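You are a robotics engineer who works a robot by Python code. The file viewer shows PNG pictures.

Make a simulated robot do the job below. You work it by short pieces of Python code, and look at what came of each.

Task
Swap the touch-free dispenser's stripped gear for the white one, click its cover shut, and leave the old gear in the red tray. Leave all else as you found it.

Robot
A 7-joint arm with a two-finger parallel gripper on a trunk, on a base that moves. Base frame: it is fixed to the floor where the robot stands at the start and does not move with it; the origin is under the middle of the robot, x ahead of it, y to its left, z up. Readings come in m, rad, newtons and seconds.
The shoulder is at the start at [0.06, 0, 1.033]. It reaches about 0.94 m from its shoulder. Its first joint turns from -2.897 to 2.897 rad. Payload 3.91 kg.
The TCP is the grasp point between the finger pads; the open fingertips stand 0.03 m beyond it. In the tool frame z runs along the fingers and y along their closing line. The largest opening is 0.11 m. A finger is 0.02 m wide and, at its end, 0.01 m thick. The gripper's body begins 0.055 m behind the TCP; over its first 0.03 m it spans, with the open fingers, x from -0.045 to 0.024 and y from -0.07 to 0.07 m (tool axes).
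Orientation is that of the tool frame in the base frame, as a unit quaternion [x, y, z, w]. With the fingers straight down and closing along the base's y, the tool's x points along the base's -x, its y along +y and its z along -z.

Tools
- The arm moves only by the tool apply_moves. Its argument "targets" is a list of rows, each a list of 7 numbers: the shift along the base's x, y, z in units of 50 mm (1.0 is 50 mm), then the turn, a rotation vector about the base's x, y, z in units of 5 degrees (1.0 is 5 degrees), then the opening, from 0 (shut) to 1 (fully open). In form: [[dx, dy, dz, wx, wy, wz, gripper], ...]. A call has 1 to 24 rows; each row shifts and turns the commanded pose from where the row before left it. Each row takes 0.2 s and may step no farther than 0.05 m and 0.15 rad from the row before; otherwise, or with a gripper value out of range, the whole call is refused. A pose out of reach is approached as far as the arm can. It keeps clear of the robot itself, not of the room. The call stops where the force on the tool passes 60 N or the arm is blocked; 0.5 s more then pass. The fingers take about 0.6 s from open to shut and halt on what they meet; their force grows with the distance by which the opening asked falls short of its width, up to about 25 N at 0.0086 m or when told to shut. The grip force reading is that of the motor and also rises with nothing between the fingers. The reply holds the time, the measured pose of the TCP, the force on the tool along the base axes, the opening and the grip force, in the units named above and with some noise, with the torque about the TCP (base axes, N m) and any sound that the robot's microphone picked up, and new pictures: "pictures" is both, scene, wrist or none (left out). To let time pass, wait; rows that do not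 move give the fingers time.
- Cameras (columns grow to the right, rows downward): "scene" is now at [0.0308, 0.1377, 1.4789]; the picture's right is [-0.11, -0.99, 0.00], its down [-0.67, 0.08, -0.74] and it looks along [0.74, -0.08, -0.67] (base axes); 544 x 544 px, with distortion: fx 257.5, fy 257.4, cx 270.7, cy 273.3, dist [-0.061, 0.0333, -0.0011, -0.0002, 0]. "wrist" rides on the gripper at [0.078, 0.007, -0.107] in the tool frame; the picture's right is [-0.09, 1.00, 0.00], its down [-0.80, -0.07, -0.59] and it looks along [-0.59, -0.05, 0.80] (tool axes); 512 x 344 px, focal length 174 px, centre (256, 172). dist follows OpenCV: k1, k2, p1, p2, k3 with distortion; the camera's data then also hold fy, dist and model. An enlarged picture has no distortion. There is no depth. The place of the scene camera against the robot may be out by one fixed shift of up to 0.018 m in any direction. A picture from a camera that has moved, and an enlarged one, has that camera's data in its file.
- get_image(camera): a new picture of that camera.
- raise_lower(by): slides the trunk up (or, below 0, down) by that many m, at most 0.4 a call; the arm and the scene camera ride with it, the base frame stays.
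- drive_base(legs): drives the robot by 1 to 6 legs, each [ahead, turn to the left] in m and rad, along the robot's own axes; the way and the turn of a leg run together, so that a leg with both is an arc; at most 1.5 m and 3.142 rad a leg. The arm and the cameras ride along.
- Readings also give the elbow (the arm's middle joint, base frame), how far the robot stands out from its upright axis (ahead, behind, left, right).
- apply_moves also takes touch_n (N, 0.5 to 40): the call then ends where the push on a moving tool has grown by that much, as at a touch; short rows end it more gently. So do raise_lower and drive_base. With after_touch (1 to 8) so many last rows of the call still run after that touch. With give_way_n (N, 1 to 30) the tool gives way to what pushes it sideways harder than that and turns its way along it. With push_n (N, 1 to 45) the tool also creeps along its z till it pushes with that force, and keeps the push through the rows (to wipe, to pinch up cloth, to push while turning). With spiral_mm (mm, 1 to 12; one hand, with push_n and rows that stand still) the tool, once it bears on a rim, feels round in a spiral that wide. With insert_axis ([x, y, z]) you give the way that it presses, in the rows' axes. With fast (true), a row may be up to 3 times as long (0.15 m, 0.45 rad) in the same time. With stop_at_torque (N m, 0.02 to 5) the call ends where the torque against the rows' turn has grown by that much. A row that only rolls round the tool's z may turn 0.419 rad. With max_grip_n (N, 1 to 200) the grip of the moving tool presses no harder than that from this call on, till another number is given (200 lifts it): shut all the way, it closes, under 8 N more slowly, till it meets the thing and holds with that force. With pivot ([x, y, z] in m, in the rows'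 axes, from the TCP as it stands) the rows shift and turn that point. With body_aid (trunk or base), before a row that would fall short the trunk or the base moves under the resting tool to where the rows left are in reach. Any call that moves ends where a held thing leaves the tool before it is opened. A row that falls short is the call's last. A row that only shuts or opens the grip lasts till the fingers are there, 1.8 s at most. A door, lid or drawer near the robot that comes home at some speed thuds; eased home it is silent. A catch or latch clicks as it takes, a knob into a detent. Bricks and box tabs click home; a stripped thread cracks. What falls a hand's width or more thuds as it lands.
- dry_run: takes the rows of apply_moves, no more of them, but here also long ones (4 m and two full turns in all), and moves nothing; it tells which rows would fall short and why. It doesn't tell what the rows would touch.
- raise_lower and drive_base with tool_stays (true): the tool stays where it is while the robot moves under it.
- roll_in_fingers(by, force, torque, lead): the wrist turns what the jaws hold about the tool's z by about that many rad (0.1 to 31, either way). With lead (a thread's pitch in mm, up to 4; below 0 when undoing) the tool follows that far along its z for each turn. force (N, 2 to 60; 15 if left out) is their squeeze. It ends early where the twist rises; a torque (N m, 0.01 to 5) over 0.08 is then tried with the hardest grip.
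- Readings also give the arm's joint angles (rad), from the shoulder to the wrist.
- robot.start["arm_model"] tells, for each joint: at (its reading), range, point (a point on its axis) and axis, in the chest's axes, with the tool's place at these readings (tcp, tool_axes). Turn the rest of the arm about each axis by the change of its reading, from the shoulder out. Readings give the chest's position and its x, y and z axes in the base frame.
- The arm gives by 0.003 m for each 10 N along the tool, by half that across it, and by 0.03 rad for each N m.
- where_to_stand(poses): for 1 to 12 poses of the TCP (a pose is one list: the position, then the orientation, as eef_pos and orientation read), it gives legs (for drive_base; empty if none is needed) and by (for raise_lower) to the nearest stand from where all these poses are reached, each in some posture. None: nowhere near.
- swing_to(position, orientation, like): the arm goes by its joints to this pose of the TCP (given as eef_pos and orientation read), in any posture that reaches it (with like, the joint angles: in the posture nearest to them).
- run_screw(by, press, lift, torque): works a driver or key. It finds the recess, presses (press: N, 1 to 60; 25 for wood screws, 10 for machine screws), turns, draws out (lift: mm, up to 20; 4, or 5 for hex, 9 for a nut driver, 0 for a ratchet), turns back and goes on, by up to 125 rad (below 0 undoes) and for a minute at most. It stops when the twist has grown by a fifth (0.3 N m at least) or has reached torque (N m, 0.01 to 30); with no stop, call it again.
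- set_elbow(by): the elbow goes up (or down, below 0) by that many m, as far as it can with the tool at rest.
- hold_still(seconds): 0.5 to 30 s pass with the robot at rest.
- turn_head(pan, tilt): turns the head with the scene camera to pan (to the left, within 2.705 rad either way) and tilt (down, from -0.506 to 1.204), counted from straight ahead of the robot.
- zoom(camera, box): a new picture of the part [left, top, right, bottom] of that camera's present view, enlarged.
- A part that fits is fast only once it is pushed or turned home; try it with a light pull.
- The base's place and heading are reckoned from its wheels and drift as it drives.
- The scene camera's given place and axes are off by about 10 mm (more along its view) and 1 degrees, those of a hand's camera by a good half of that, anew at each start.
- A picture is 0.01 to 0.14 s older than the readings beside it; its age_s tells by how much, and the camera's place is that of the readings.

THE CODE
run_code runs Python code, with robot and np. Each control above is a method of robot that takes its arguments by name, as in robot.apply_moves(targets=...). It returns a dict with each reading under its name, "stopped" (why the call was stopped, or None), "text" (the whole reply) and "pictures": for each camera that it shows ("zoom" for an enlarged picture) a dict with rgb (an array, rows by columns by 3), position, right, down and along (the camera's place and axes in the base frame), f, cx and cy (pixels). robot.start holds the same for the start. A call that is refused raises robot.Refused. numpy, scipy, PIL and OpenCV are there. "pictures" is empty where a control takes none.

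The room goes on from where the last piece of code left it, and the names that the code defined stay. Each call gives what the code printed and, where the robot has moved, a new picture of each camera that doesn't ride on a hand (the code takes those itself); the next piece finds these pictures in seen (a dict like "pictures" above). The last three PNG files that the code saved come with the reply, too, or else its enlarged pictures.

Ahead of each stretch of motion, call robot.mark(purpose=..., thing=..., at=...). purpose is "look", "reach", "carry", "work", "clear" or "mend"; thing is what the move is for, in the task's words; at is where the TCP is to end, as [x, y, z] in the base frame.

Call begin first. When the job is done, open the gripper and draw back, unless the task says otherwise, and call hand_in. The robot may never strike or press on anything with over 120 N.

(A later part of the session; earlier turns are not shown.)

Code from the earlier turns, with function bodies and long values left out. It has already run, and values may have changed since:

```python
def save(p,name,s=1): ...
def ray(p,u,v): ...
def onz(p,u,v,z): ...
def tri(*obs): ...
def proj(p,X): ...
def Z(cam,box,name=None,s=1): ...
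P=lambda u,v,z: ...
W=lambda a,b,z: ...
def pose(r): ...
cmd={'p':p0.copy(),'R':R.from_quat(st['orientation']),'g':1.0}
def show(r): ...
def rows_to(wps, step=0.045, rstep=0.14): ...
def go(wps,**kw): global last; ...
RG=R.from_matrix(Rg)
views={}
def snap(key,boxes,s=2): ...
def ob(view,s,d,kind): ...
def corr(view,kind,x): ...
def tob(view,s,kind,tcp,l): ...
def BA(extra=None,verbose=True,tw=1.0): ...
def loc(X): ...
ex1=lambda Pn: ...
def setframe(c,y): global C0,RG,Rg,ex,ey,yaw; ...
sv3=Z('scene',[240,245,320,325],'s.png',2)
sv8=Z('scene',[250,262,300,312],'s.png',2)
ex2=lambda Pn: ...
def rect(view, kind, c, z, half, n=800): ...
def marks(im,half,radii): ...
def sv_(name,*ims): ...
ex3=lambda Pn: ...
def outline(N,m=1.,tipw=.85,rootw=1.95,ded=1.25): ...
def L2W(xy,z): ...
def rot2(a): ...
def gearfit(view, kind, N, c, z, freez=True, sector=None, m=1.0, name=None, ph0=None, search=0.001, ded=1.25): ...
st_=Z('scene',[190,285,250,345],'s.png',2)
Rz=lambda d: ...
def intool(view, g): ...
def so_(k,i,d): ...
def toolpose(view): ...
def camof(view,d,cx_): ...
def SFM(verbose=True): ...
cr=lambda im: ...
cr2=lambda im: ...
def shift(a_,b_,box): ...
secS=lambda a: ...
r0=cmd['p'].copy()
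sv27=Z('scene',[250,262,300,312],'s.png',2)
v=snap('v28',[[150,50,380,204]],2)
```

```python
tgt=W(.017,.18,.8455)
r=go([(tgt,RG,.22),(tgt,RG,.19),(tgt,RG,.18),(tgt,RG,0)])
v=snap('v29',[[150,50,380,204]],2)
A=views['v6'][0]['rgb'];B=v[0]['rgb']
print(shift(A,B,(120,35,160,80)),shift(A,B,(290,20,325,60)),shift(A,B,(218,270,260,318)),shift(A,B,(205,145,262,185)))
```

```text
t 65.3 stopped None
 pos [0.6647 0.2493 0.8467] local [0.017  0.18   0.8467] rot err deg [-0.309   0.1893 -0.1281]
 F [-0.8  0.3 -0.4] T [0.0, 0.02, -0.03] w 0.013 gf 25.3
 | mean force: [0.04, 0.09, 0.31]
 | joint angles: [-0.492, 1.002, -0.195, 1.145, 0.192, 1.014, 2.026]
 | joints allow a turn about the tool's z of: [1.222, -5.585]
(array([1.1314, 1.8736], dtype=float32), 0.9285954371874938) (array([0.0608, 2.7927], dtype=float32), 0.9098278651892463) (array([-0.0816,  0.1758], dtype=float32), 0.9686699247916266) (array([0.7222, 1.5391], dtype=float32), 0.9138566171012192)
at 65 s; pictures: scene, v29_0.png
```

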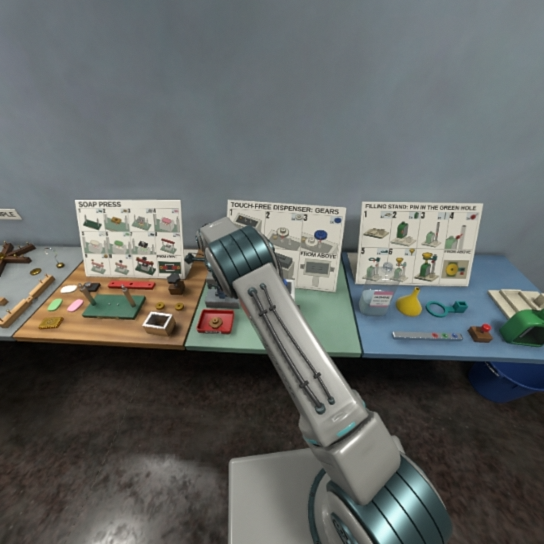

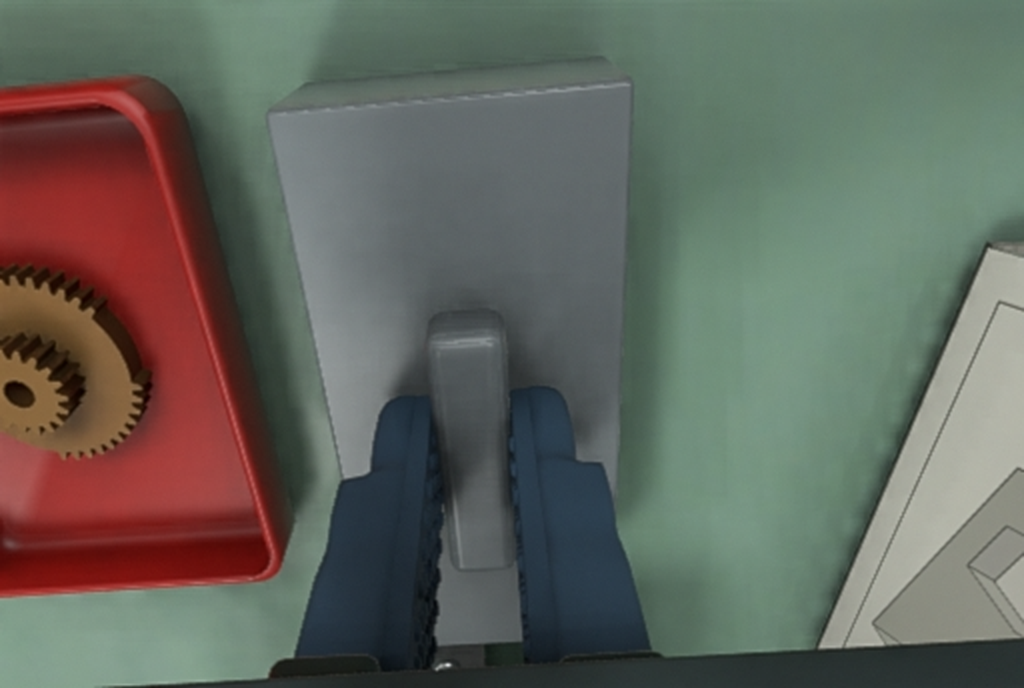

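```python
robot.mark(purpose='carry',thing="dispenser's cover",at=list(W(0,.0008,.947)))
r=go([(W(.016,.18,.89),RG,0),(W(.015,.175,.965),RG,0),(W(.012,.14,.997),RG,0),(W(.002,.02,1.0),RG,0),(W(0,.001,.99),RG,0)])
r=go([(W(0,.001,.957),RG,0,.008)],touch_n=4)
v=snap('v30',[[150,50,380,204]],2)
sv30=Z('scene',[240,245,320,325],'s.png',2)
sv30b=Z('scene',[250,262,300,312],'s2.png',2)
```

```text
t 67.6 stopped None
 pos [0.616  0.0729 0.989 ] local [-0.0008 -0.0022  0.989 ] rot err deg [-0.1475  0.1754 -0.1281]
 F [-0.3  0.3 -1.4] T [0.02, -0.02, 0.0] w 0.013 gf 25.1
 | joint angles: [-0.309, 0.583, -0.262, 1.51, 0.161, 1.072, 1.754]
 | joints allow a turn about the tool's z of: [1.745, -5.585]
t 69.3 stopped None
 pos [0.6179 0.0747 0.9576] local [ 0.0007 -0.0001  0.9576] rot err deg [-0.309   0.1893 -0.1281]
 F [ 0.5  0.5 -0.2] T [0.0, -0.02, 0.02] w 0.013 gf 24.7
 | joint angles: [-0.309, 0.625, -0.255, 1.536, 0.173, 1.005, 1.749]
 | joints allow a turn about the tool's z of: [1.745, -5.585]
at 69 s; pictures: scene, v30_0.png, s.png, s2.png
```

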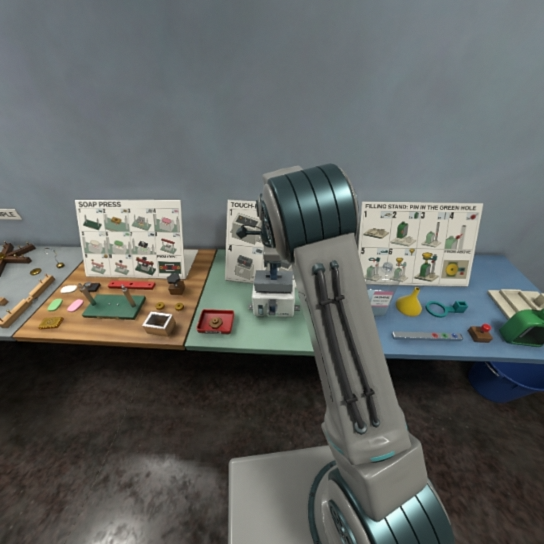

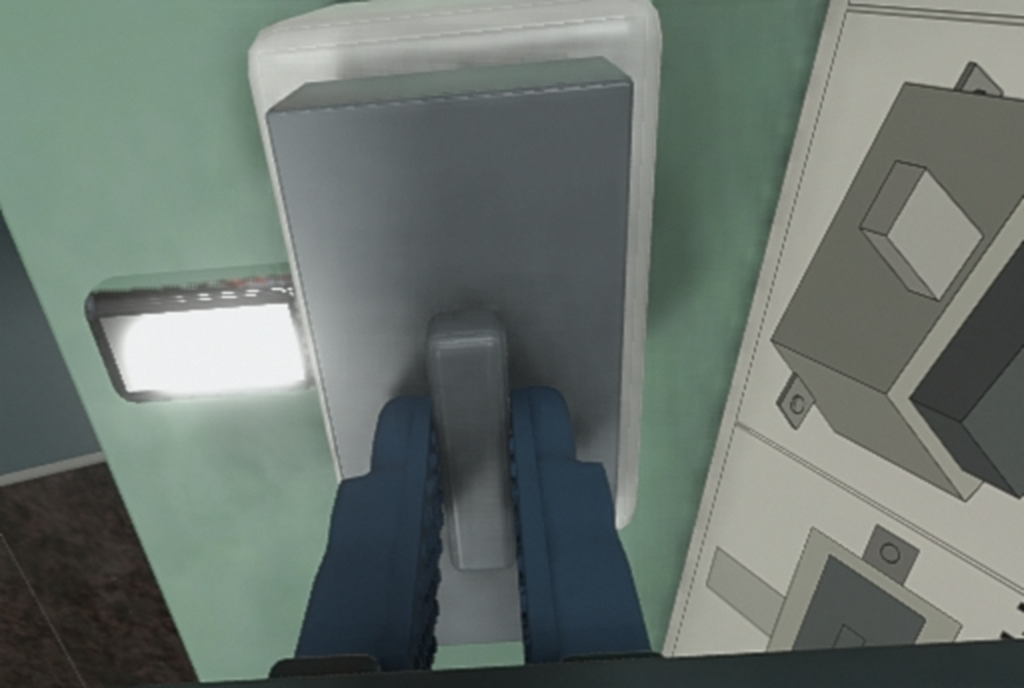

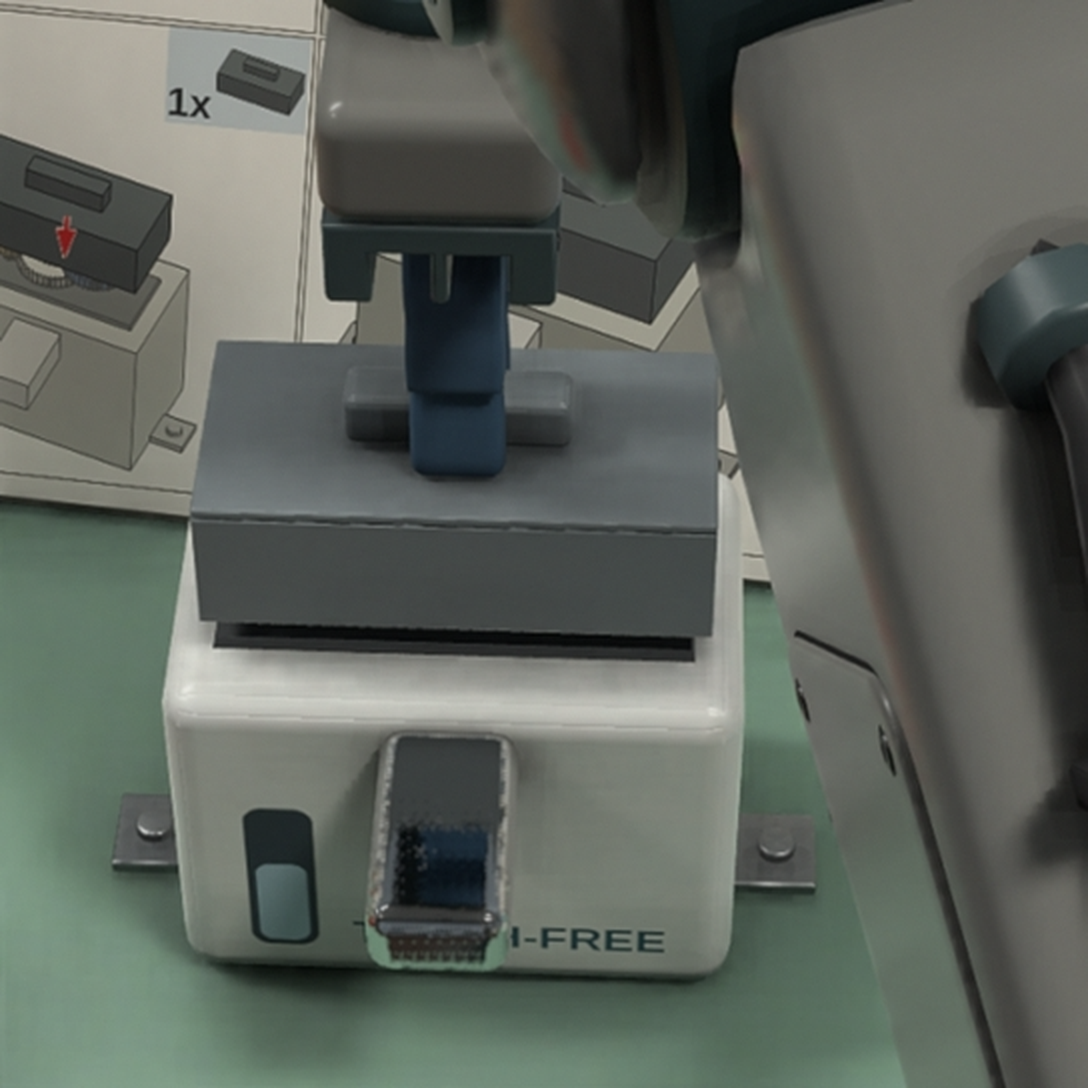

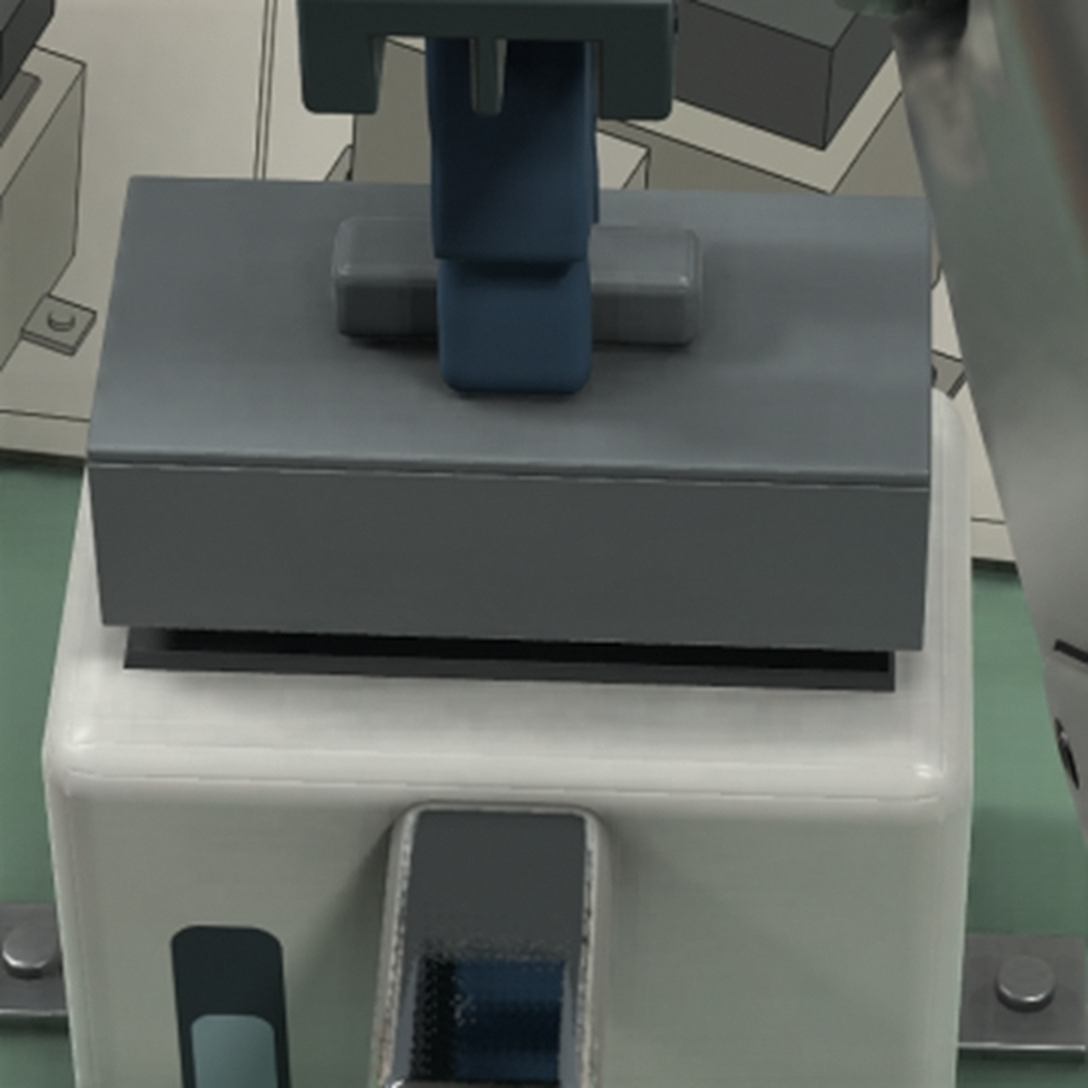

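```python
robot.mark(purpose='work',thing="dispenser's cover",at=list(W(0,.001,.9465)))
r=go([(W(-.0005,.0017,.954),RG,0),(W(-.0005,.0017,.941),RG,0,.002)],touch_n=14)
v=snap('v31',[[150,50,380,204]],2)
sv31=Z('scene',[240,245,320,325],'s.png',2)
```

```text
t 71.2 stopped None
 pos [0.6184 0.0761 0.9483] local [0.001  0.0014 0.9483] rot err deg [-0.1755 -0.1476 -0.0544]
 F [ 1.5 -2.1 10. ] T [-0.03, 0.07, 0.02] w 0.013 gf 25.1
 | joint angles: [-0.309, 0.641, -0.253, 1.546, 0.176, 0.979, 1.749]
 | joints allow a turn about the tool's z of: [1.745, -5.585]
 | heard: snap
at 71 s; pictures: scene, v31_0.png, s.png
```

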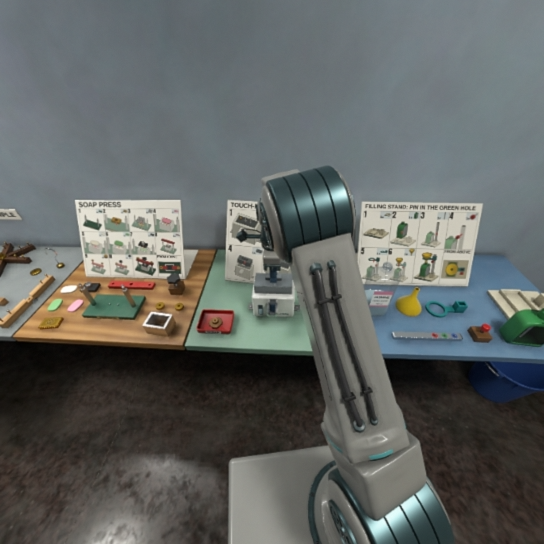

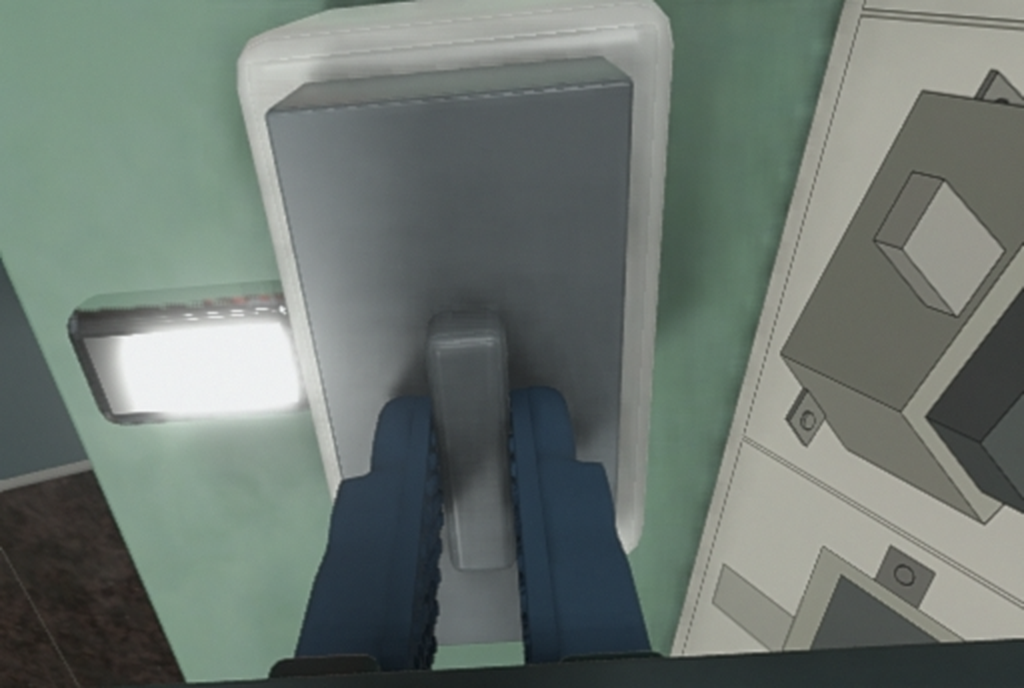

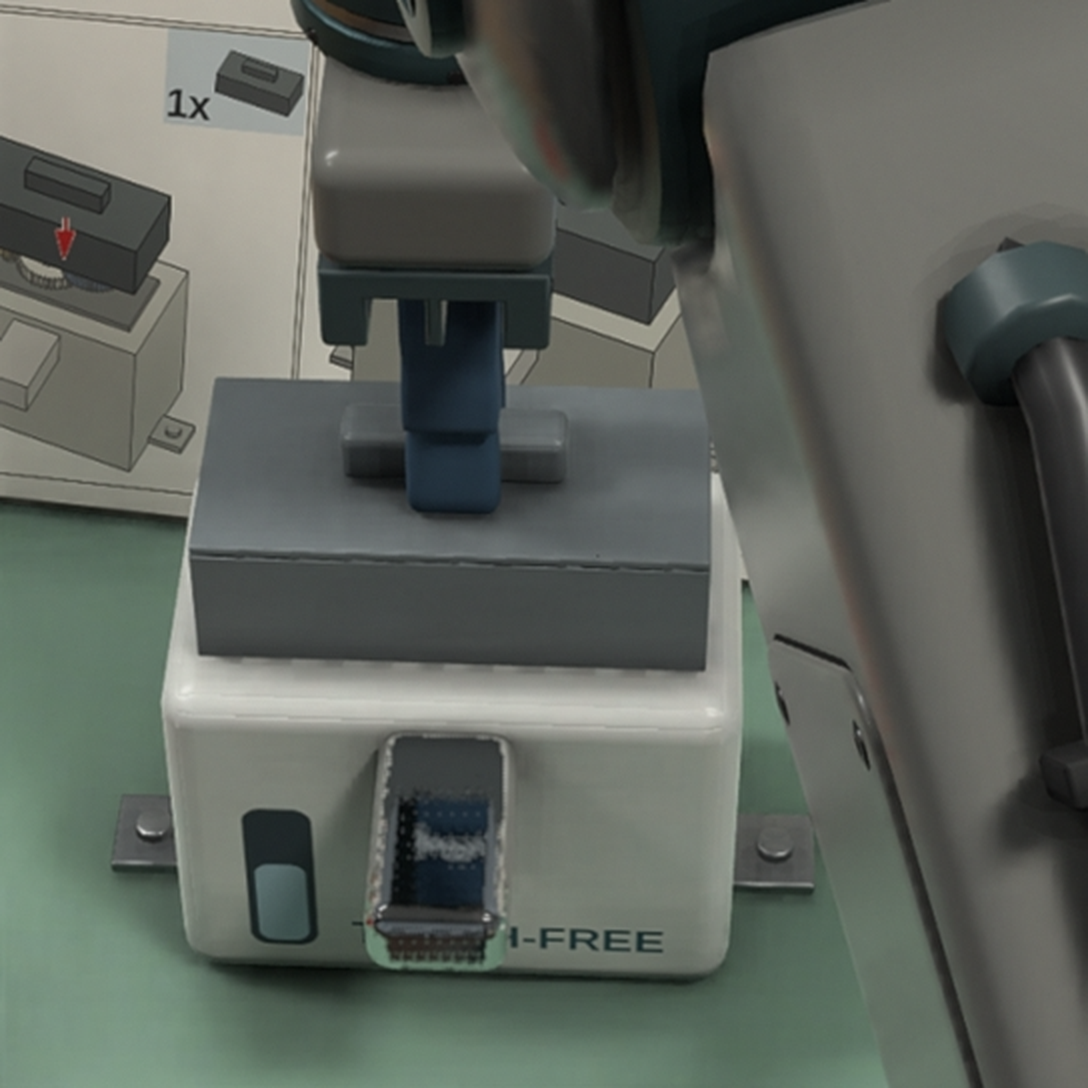

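```python
tgt=W(0,.0014,.9508)
r=go([(tgt,RG,0,.004),(tgt,RG,0),(tgt,RG,0)])
sv32=Z('scene',[240,245,320,325],'s.png',2)
print('housing',shift(sv3['rgb'],sv32['rgb'],(85,380,175,490)),'cover L',shift(sv3['rgb'],sv32['rgb'],(97,262,150,335)),'cover R',shift(sv3['rgb'],sv32['rgb'],(300,270,358,340)))
```

```text
t 72.6 stopped None
 pos [0.6165 0.0762 0.9505] local [-0.0009  0.0012  0.9505] rot err deg [-0.1475  0.1754 -0.1281]
 F [-0.2  0.7 -0.3] T [0.0, -0.03, 0.03] w 0.013 gf 24.9
 | mean force: [0.75, -0.09, -1.85]
 | joint angles: [-0.311, 0.632, -0.255, 1.546, 0.176, 0.99, 1.751]
 | joints allow a turn about the tool's z of: [1.745, -5.585]
 | heard: pop
housing (array([ 0.4422, -0.6988], dtype=float32), 0.9920015614263961) cover L (array([ 0.8438, -1.0707], dtype=float32), 0.8356598852654706) cover R (array([-1.2314, -0.3049], dtype=float32), 0.8775535912030512)
at 73 s; pictures: scene, s.png
```

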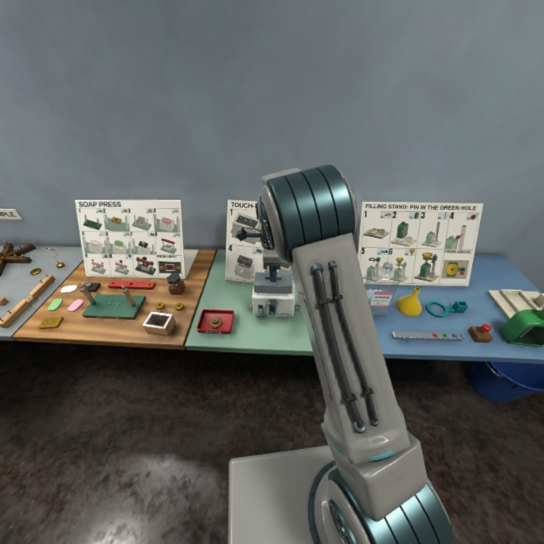

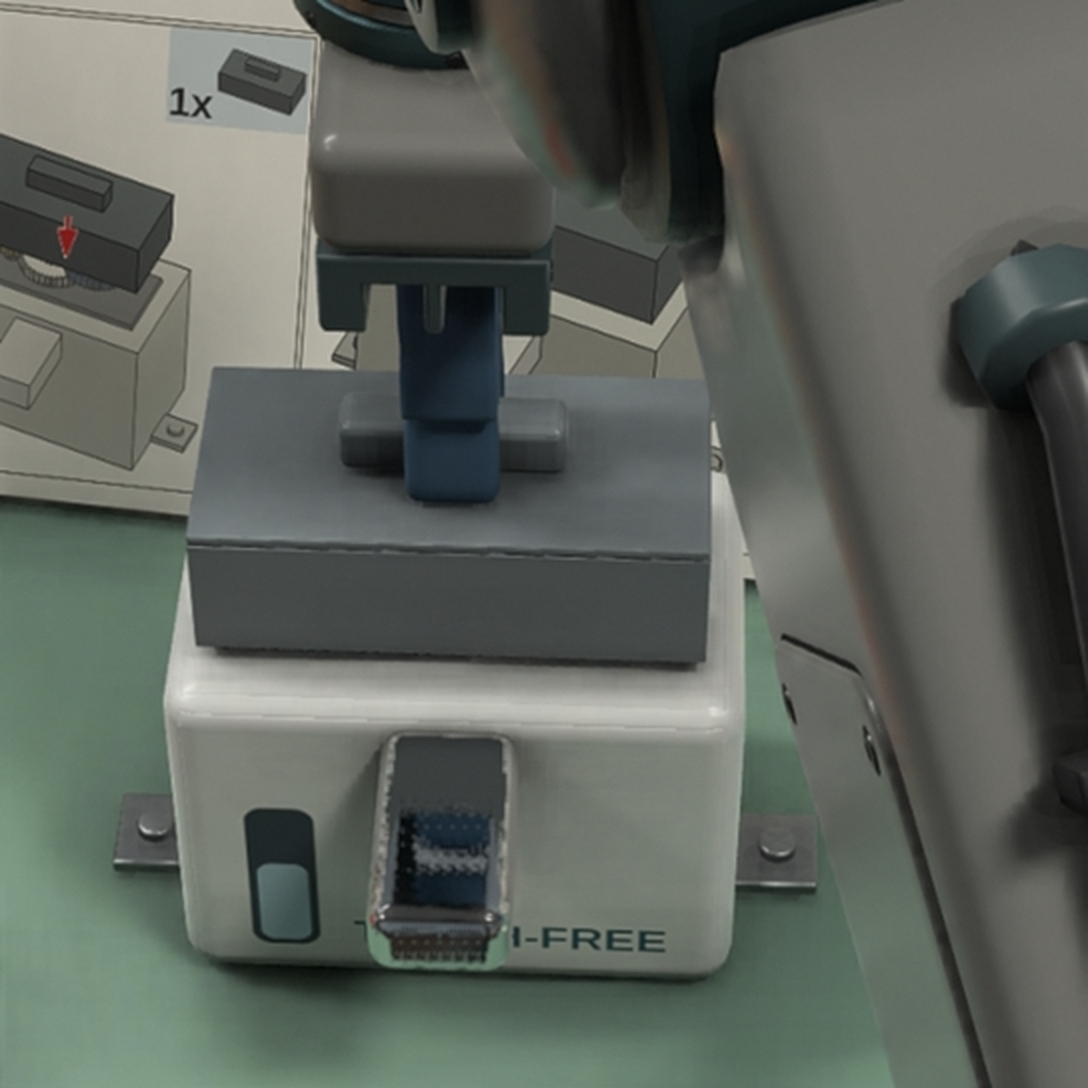

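```python
robot.mark(purpose='mend',thing="dispenser's cover",at=list(W(0,.001,.9465)))
r=go([(W(0,.001,.959),RG,0,.005),(W(0,.001,.959),RG,0),(W(-.0002,.001,.953),RG,0,.003)])
sv33=Z('scene',[250,262,300,312],'s0.png',2)
r=go([(W(-.0003,.001,.939),RG,0,.002)],touch_n=20)
v=snap('v33',[[150,50,380,204]],2)
sv34=Z('scene',[240,245,320,325],'s.png',2)
```

```text
t 74.1 stopped None
 pos [0.6164 0.0759 0.9536] local [-0.001   0.0008  0.9536] rot err deg [-0.1475  0.1754 -0.1281]
 F [ 0.1  0.3 -0.4] T [0.02, 0.0, -0.01] w 0.013 gf 25.0
 | joint angles: [-0.312, 0.628, -0.255, 1.545, 0.175, 0.993, 1.751]
 | joints allow a turn about the tool's z of: [1.745, -5.585]
t 76.0 stopped None
 pos [0.6175 0.0757 0.946 ] local [0.0002 0.0008 0.946 ] rot err deg [-0.1755 -0.1476 -0.0544]
 F [ 1.  -0.7 16.3] T [-0.07, 0.09, -0.03] w 0.013 gf 25.1
 | joint angles: [-0.311, 0.639, -0.255, 1.548, 0.178, 0.976, 1.749]
 | joints allow a turn about the tool's z of: [1.745, -5.585]
 | heard: snap
at 76 s; pictures: scene, s0.png, v33_0.png, s.png
```

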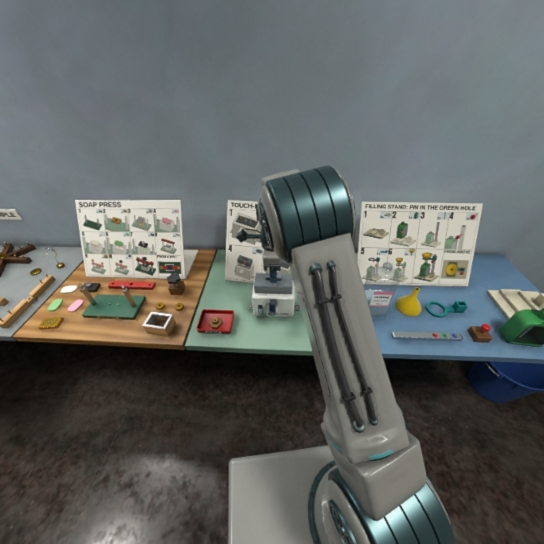

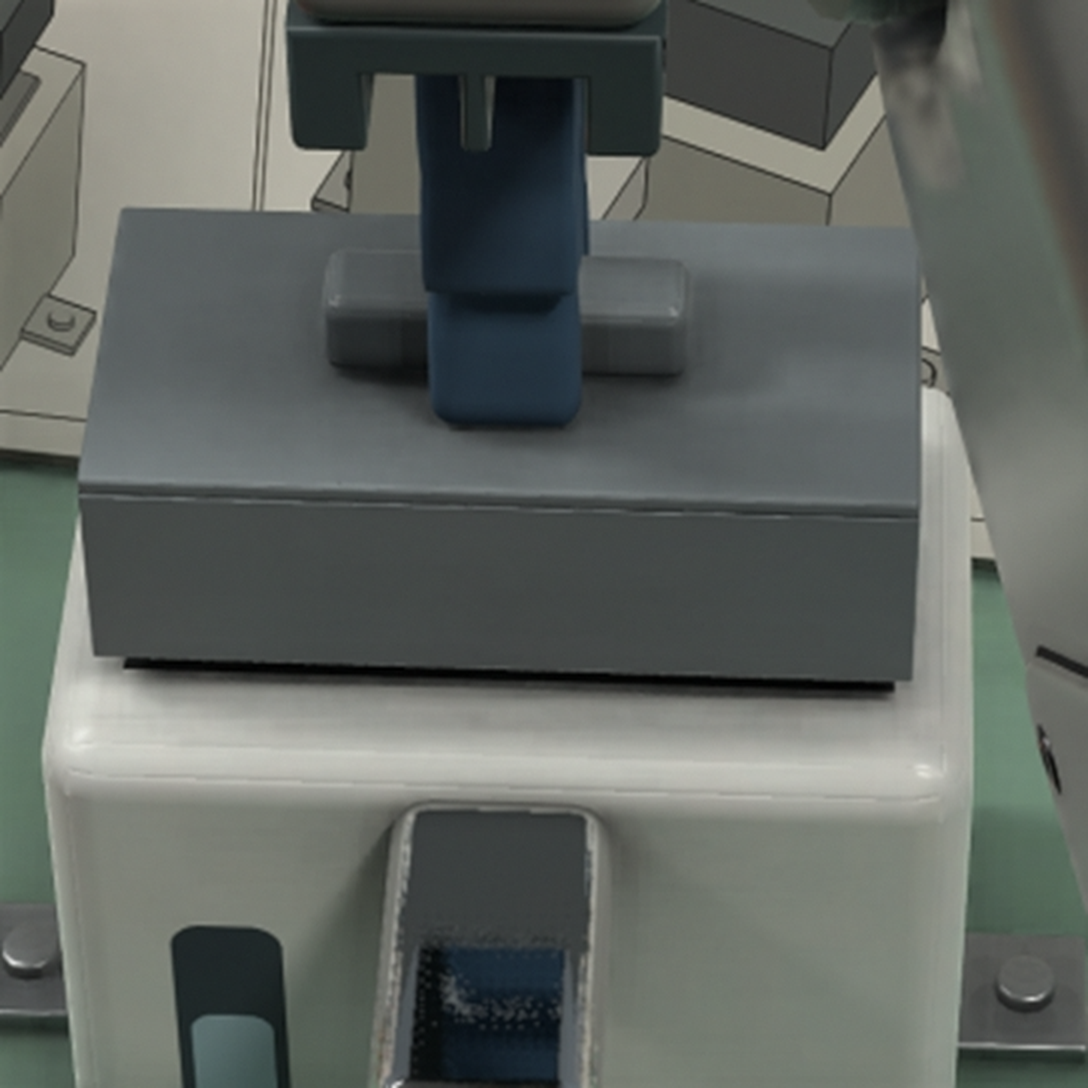

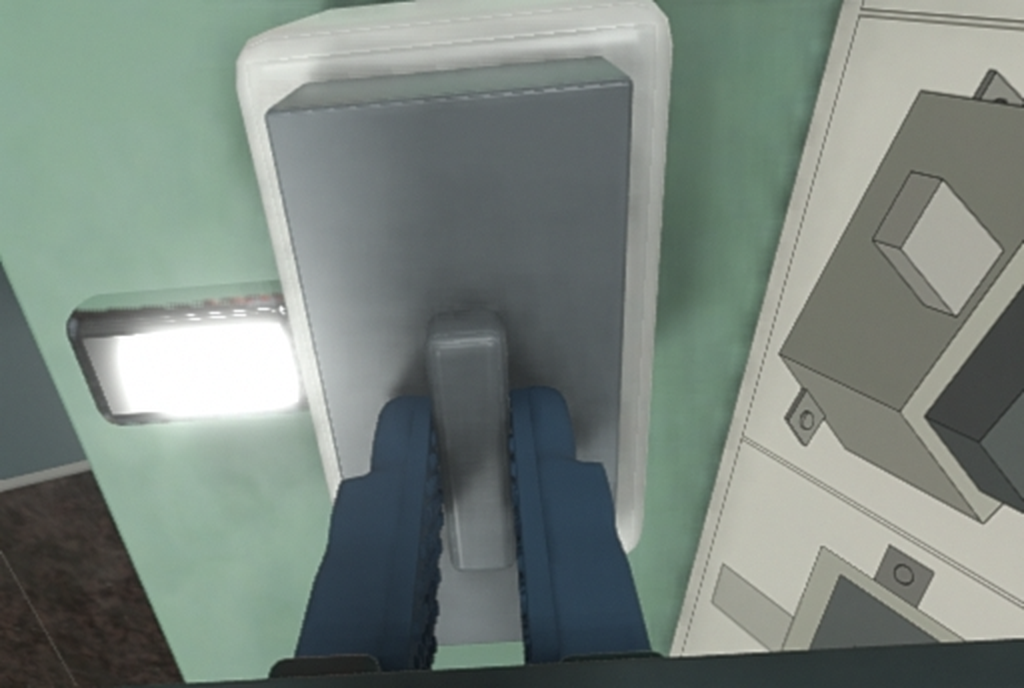

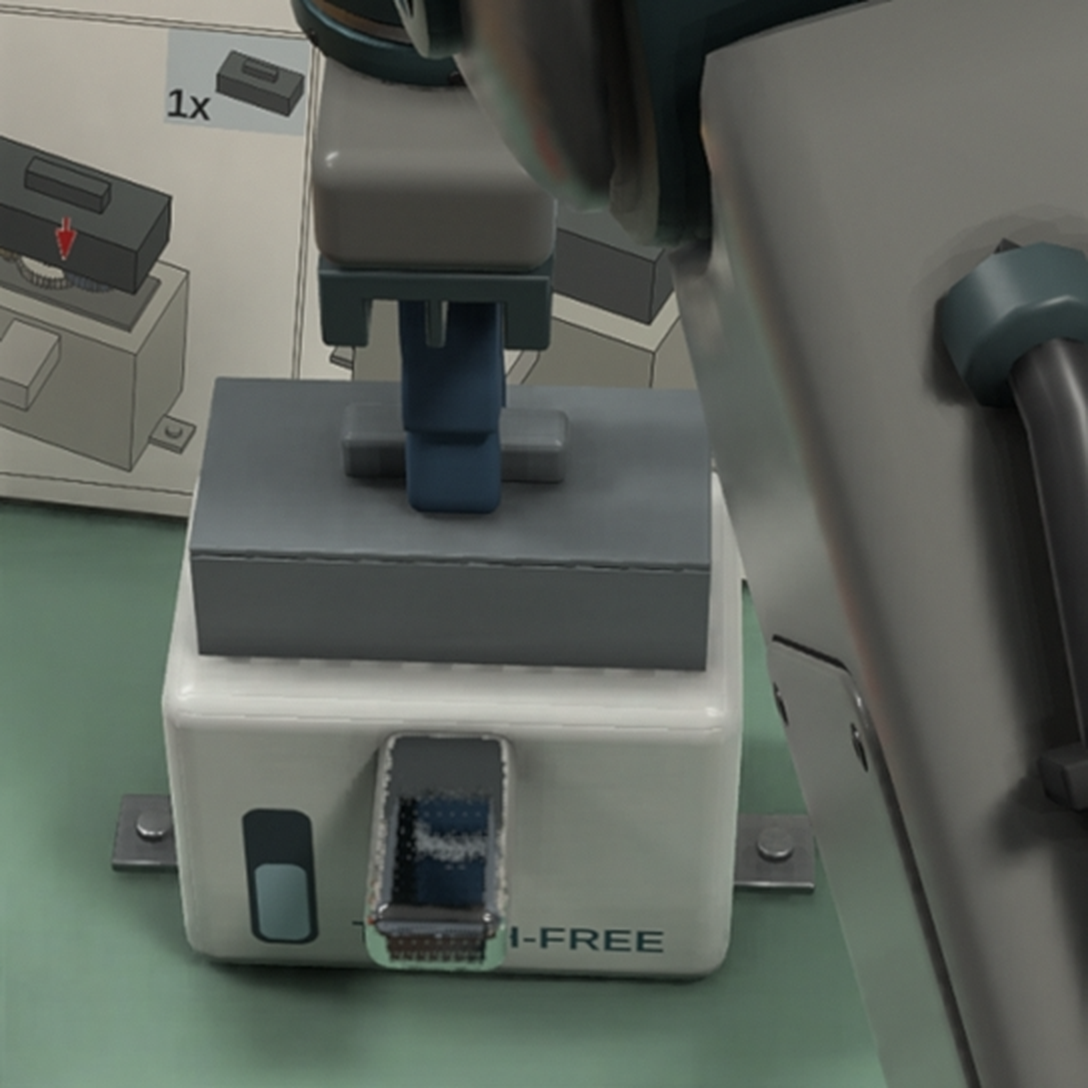

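```python
import re
robot.mark(purpose='work',thing="dispenser's cover",at=list(W(0,.001,.947)))
def meanF(r):
    m=re.search(r'mean force: (\[.*?\])',r['text']);return np.array(eval(m.group(1))) if m else np.array(r['contact_force'])
z=.9450
for i in range(5):
    tgt=W(0,.001,z)
    r=go([(tgt,RG,0),(tgt,RG,0),(tgt,RG,0),(tgt,RG,0)])
    fz=meanF(r)[2]
    if 'pop' in r['text'] or fz<-1.6: break
    z+=float(np.clip((fz+2.2)/3.3,.3,1.5))*1e-3
print(z,fz)
sv35=Z('scene',[240,245,320,325],'s.png',2)
```

```text
t 76.9 stopped None
 pos [0.6175 0.0757 0.946 ] local [0.0002 0.0008 0.946 ] rot err deg [-0.1755 -0.1476 -0.0544]
 F [ 2.6 -1.   3.5] T [-0.03, -0.06, 0.02] w 0.013 gf 25.1
 | mean force: [1.98, -0.56, 4.17]
 | joint angles: [-0.311, 0.637, -0.255, 1.552, 0.178, 0.974, 1.749]
 | joints allow a turn about the tool's z of: [1.745, -5.585]
t 77.8 stopped None
 pos [0.6175 0.0757 0.946 ] local [0.0002 0.0008 0.946 ] rot err deg [-0.1755 -0.1476 -0.0544]
 F [ 2.2 -1.   1.1] T [-0.03, -0.14, -0.03] w 0.013 gf 25.4
 | mean force: [2.65, -0.55, 0.27]
 | joint angles: [-0.311, 0.635, -0.255, 1.552, 0.178, 0.974, 1.749]
 | joints allow a turn about the tool's z of: [1.745, -5.585]
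t 78.7 stopped None
 pos [0.6175 0.0757 0.946 ] local [0.0002 0.0008 0.946 ] rot err deg [-0.1755 -0.1476 -0.0544]
 F [ 2.5 -1.3 -1.8] T [-0.03, -0.16, -0.04] w 0.013 gf 25.3
 | mean force: [2.61, -0.93, -1.96]
 | joint angles: [-0.312, 0.635, -0.255, 1.552, 0.178, 0.976, 1.749]
 | joints allow a turn about the tool's z of: [1.745, -5.585]
0.9472484848484848 -1.96
at 79 s; pictures: scene, s.png
```

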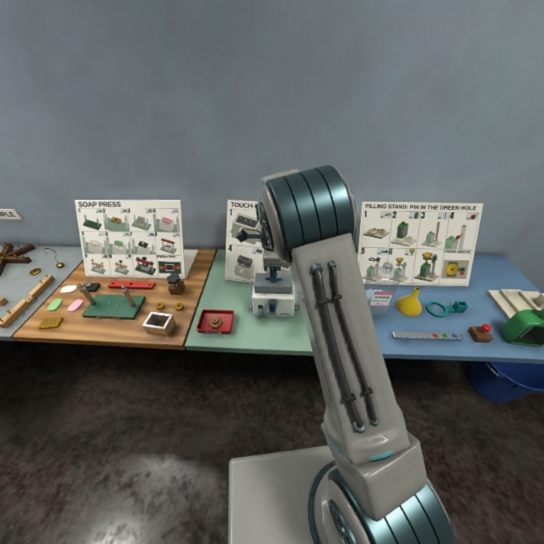

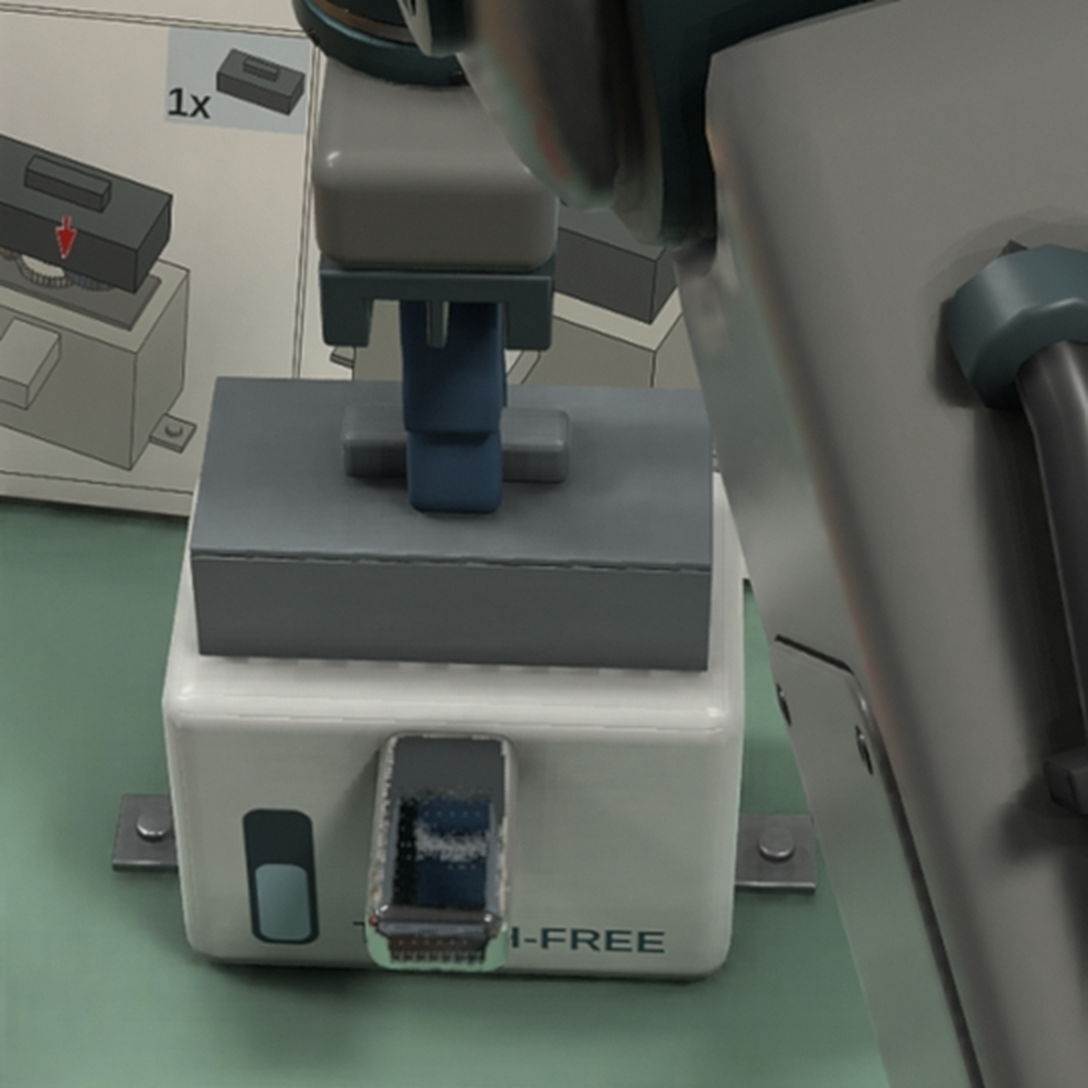

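```python
robot.mark(purpose='clear',thing="dispenser's cover",at=list(W(-.12,-.09,1.05)))
r=go([(W(0,.001,.9468),RG,.35)])
r=go([(W(0,.001,.99),RG,.55),(W(-.04,-.025,1.035),RG,.8),(W(-.12,-.09,1.05),RG,1.0)])
f1=Z('scene',[180,220,360,370],'a.png',1.7)
f2=Z('scene',[240,245,320,325],'b.png',1.7)
f3=Z('scene',[190,285,250,345],'c.png',1.5)
print('housing',shift(sv3['rgb'],f2['rgb'],(85,380,175,490)),'cover L',shift(sv3['rgb'],f2['rgb'],(97,262,150,335)),'cover R',shift(sv3['rgb'],f2['rgb'],(300,270,358,340)))
print('tray',shift(st_['rgb'],f3['rgb'],(50,370,200,450)))
```

```text
t 79.3 stopped None
 pos [0.6175 0.0761 0.9459] local [0.0001 0.0012 0.9459] rot err deg [-0.1755 -0.1476 -0.0544]
 F [ 0.1 -0.2  0.9] T [0.0, -0.01, 0.0] w 0.0379 gf 0.1
 | joint angles: [-0.312, 0.637, -0.255, 1.552, 0.178, 0.974, 1.749]
 | joints allow a turn about the tool's z of: [1.745, -5.585]
t 81.0 stopped None
 pos [0.4814 0.0053 1.0496] local [-0.1219 -0.0918  1.0496] rot err deg [ 0.      0.     -0.1281]
 F [ 0.2 -0.4 -0.7] T [-0.01, 0.03, -0.02] w 0.1099 gf 0.1
 | joint angles: [-0.311, 0.18, -0.332, 1.937, 0.068, 1.037, 1.693]
 | joints allow a turn about the tool's z of: [1.396, -4.887]
housing (array([-0.575 , -0.4508], dtype=float32), 0.8914770732986459) cover L (array([-0.1378, -0.4655], dtype=float32), 0.9382266234699544) cover R (array([-0.5262, -0.3815], dtype=float32), 0.9336861695215388)
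tray (array([-0.6864,  0.3604], dtype=float32), 0.966514841360027)
at 81 s; pictures: scene, a.png, b.png, c.png
```

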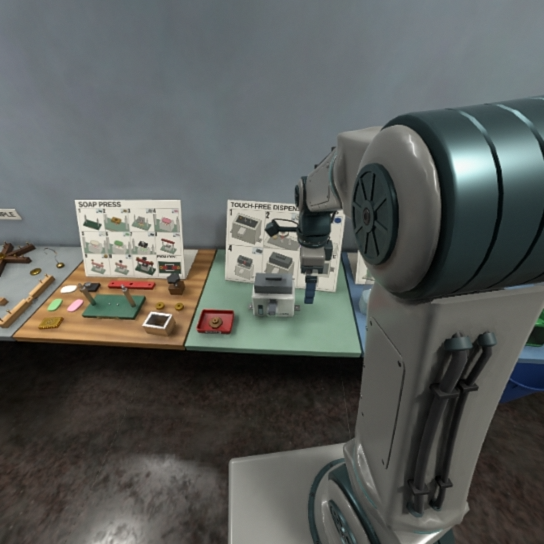

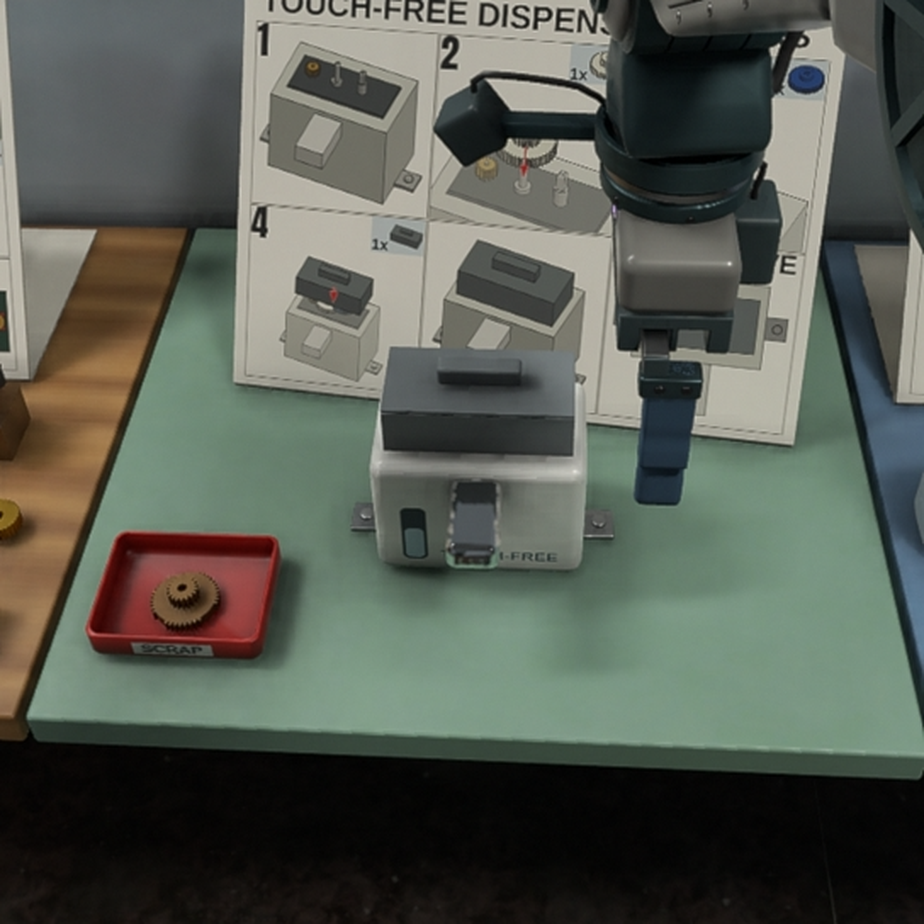

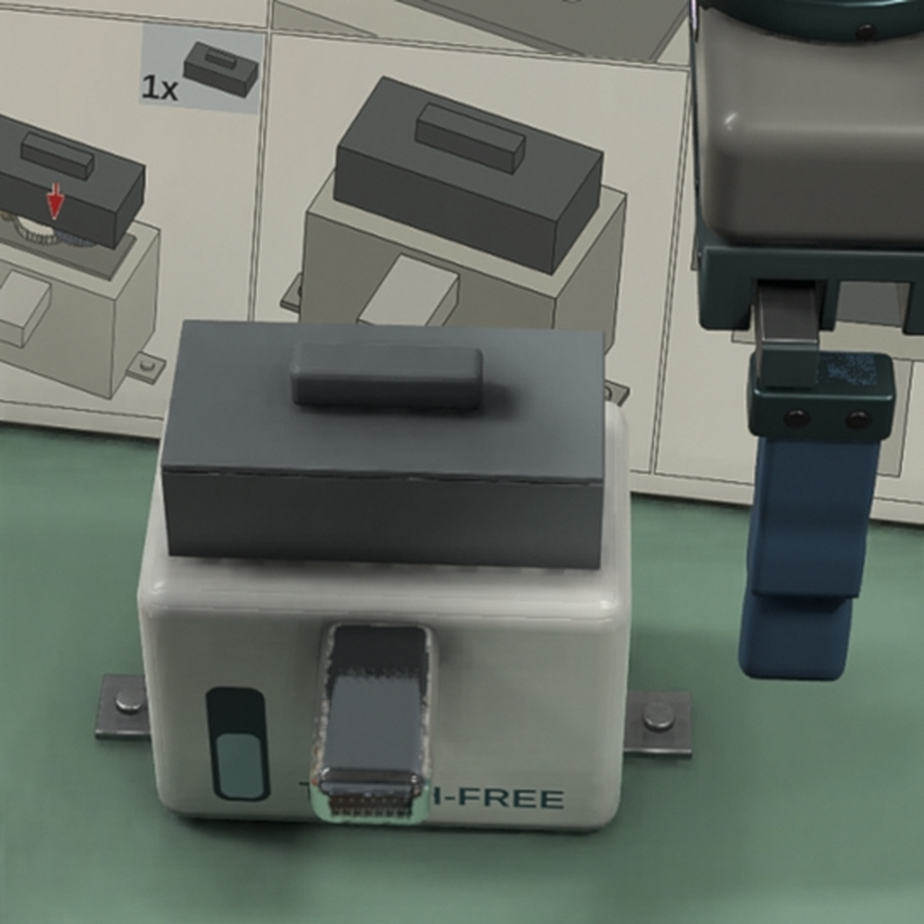

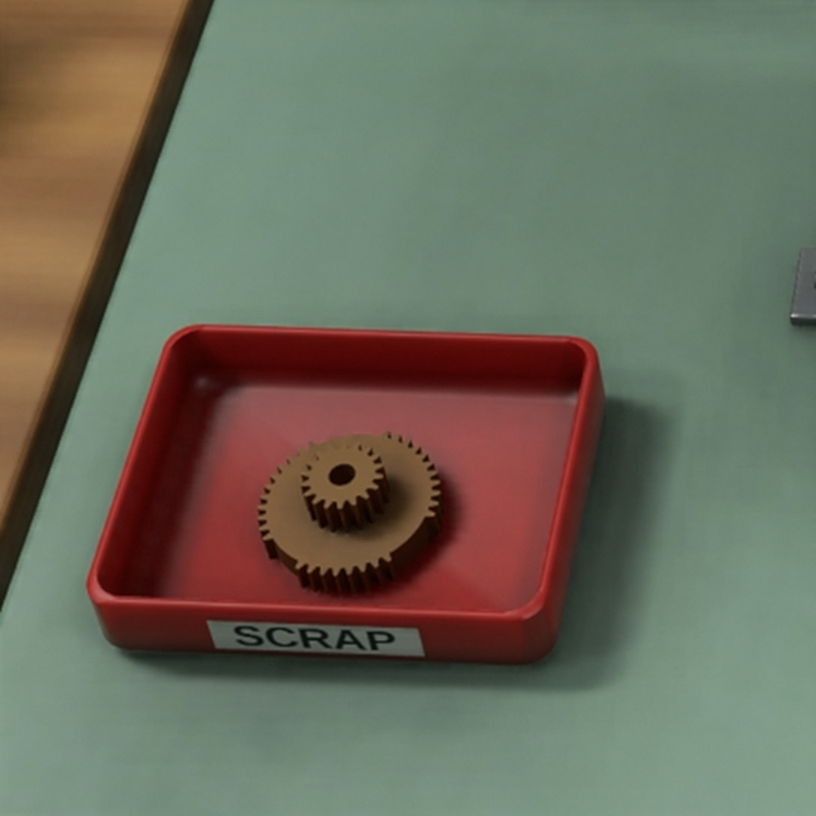

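Request:
hand_in()

```text
Handed in.
```

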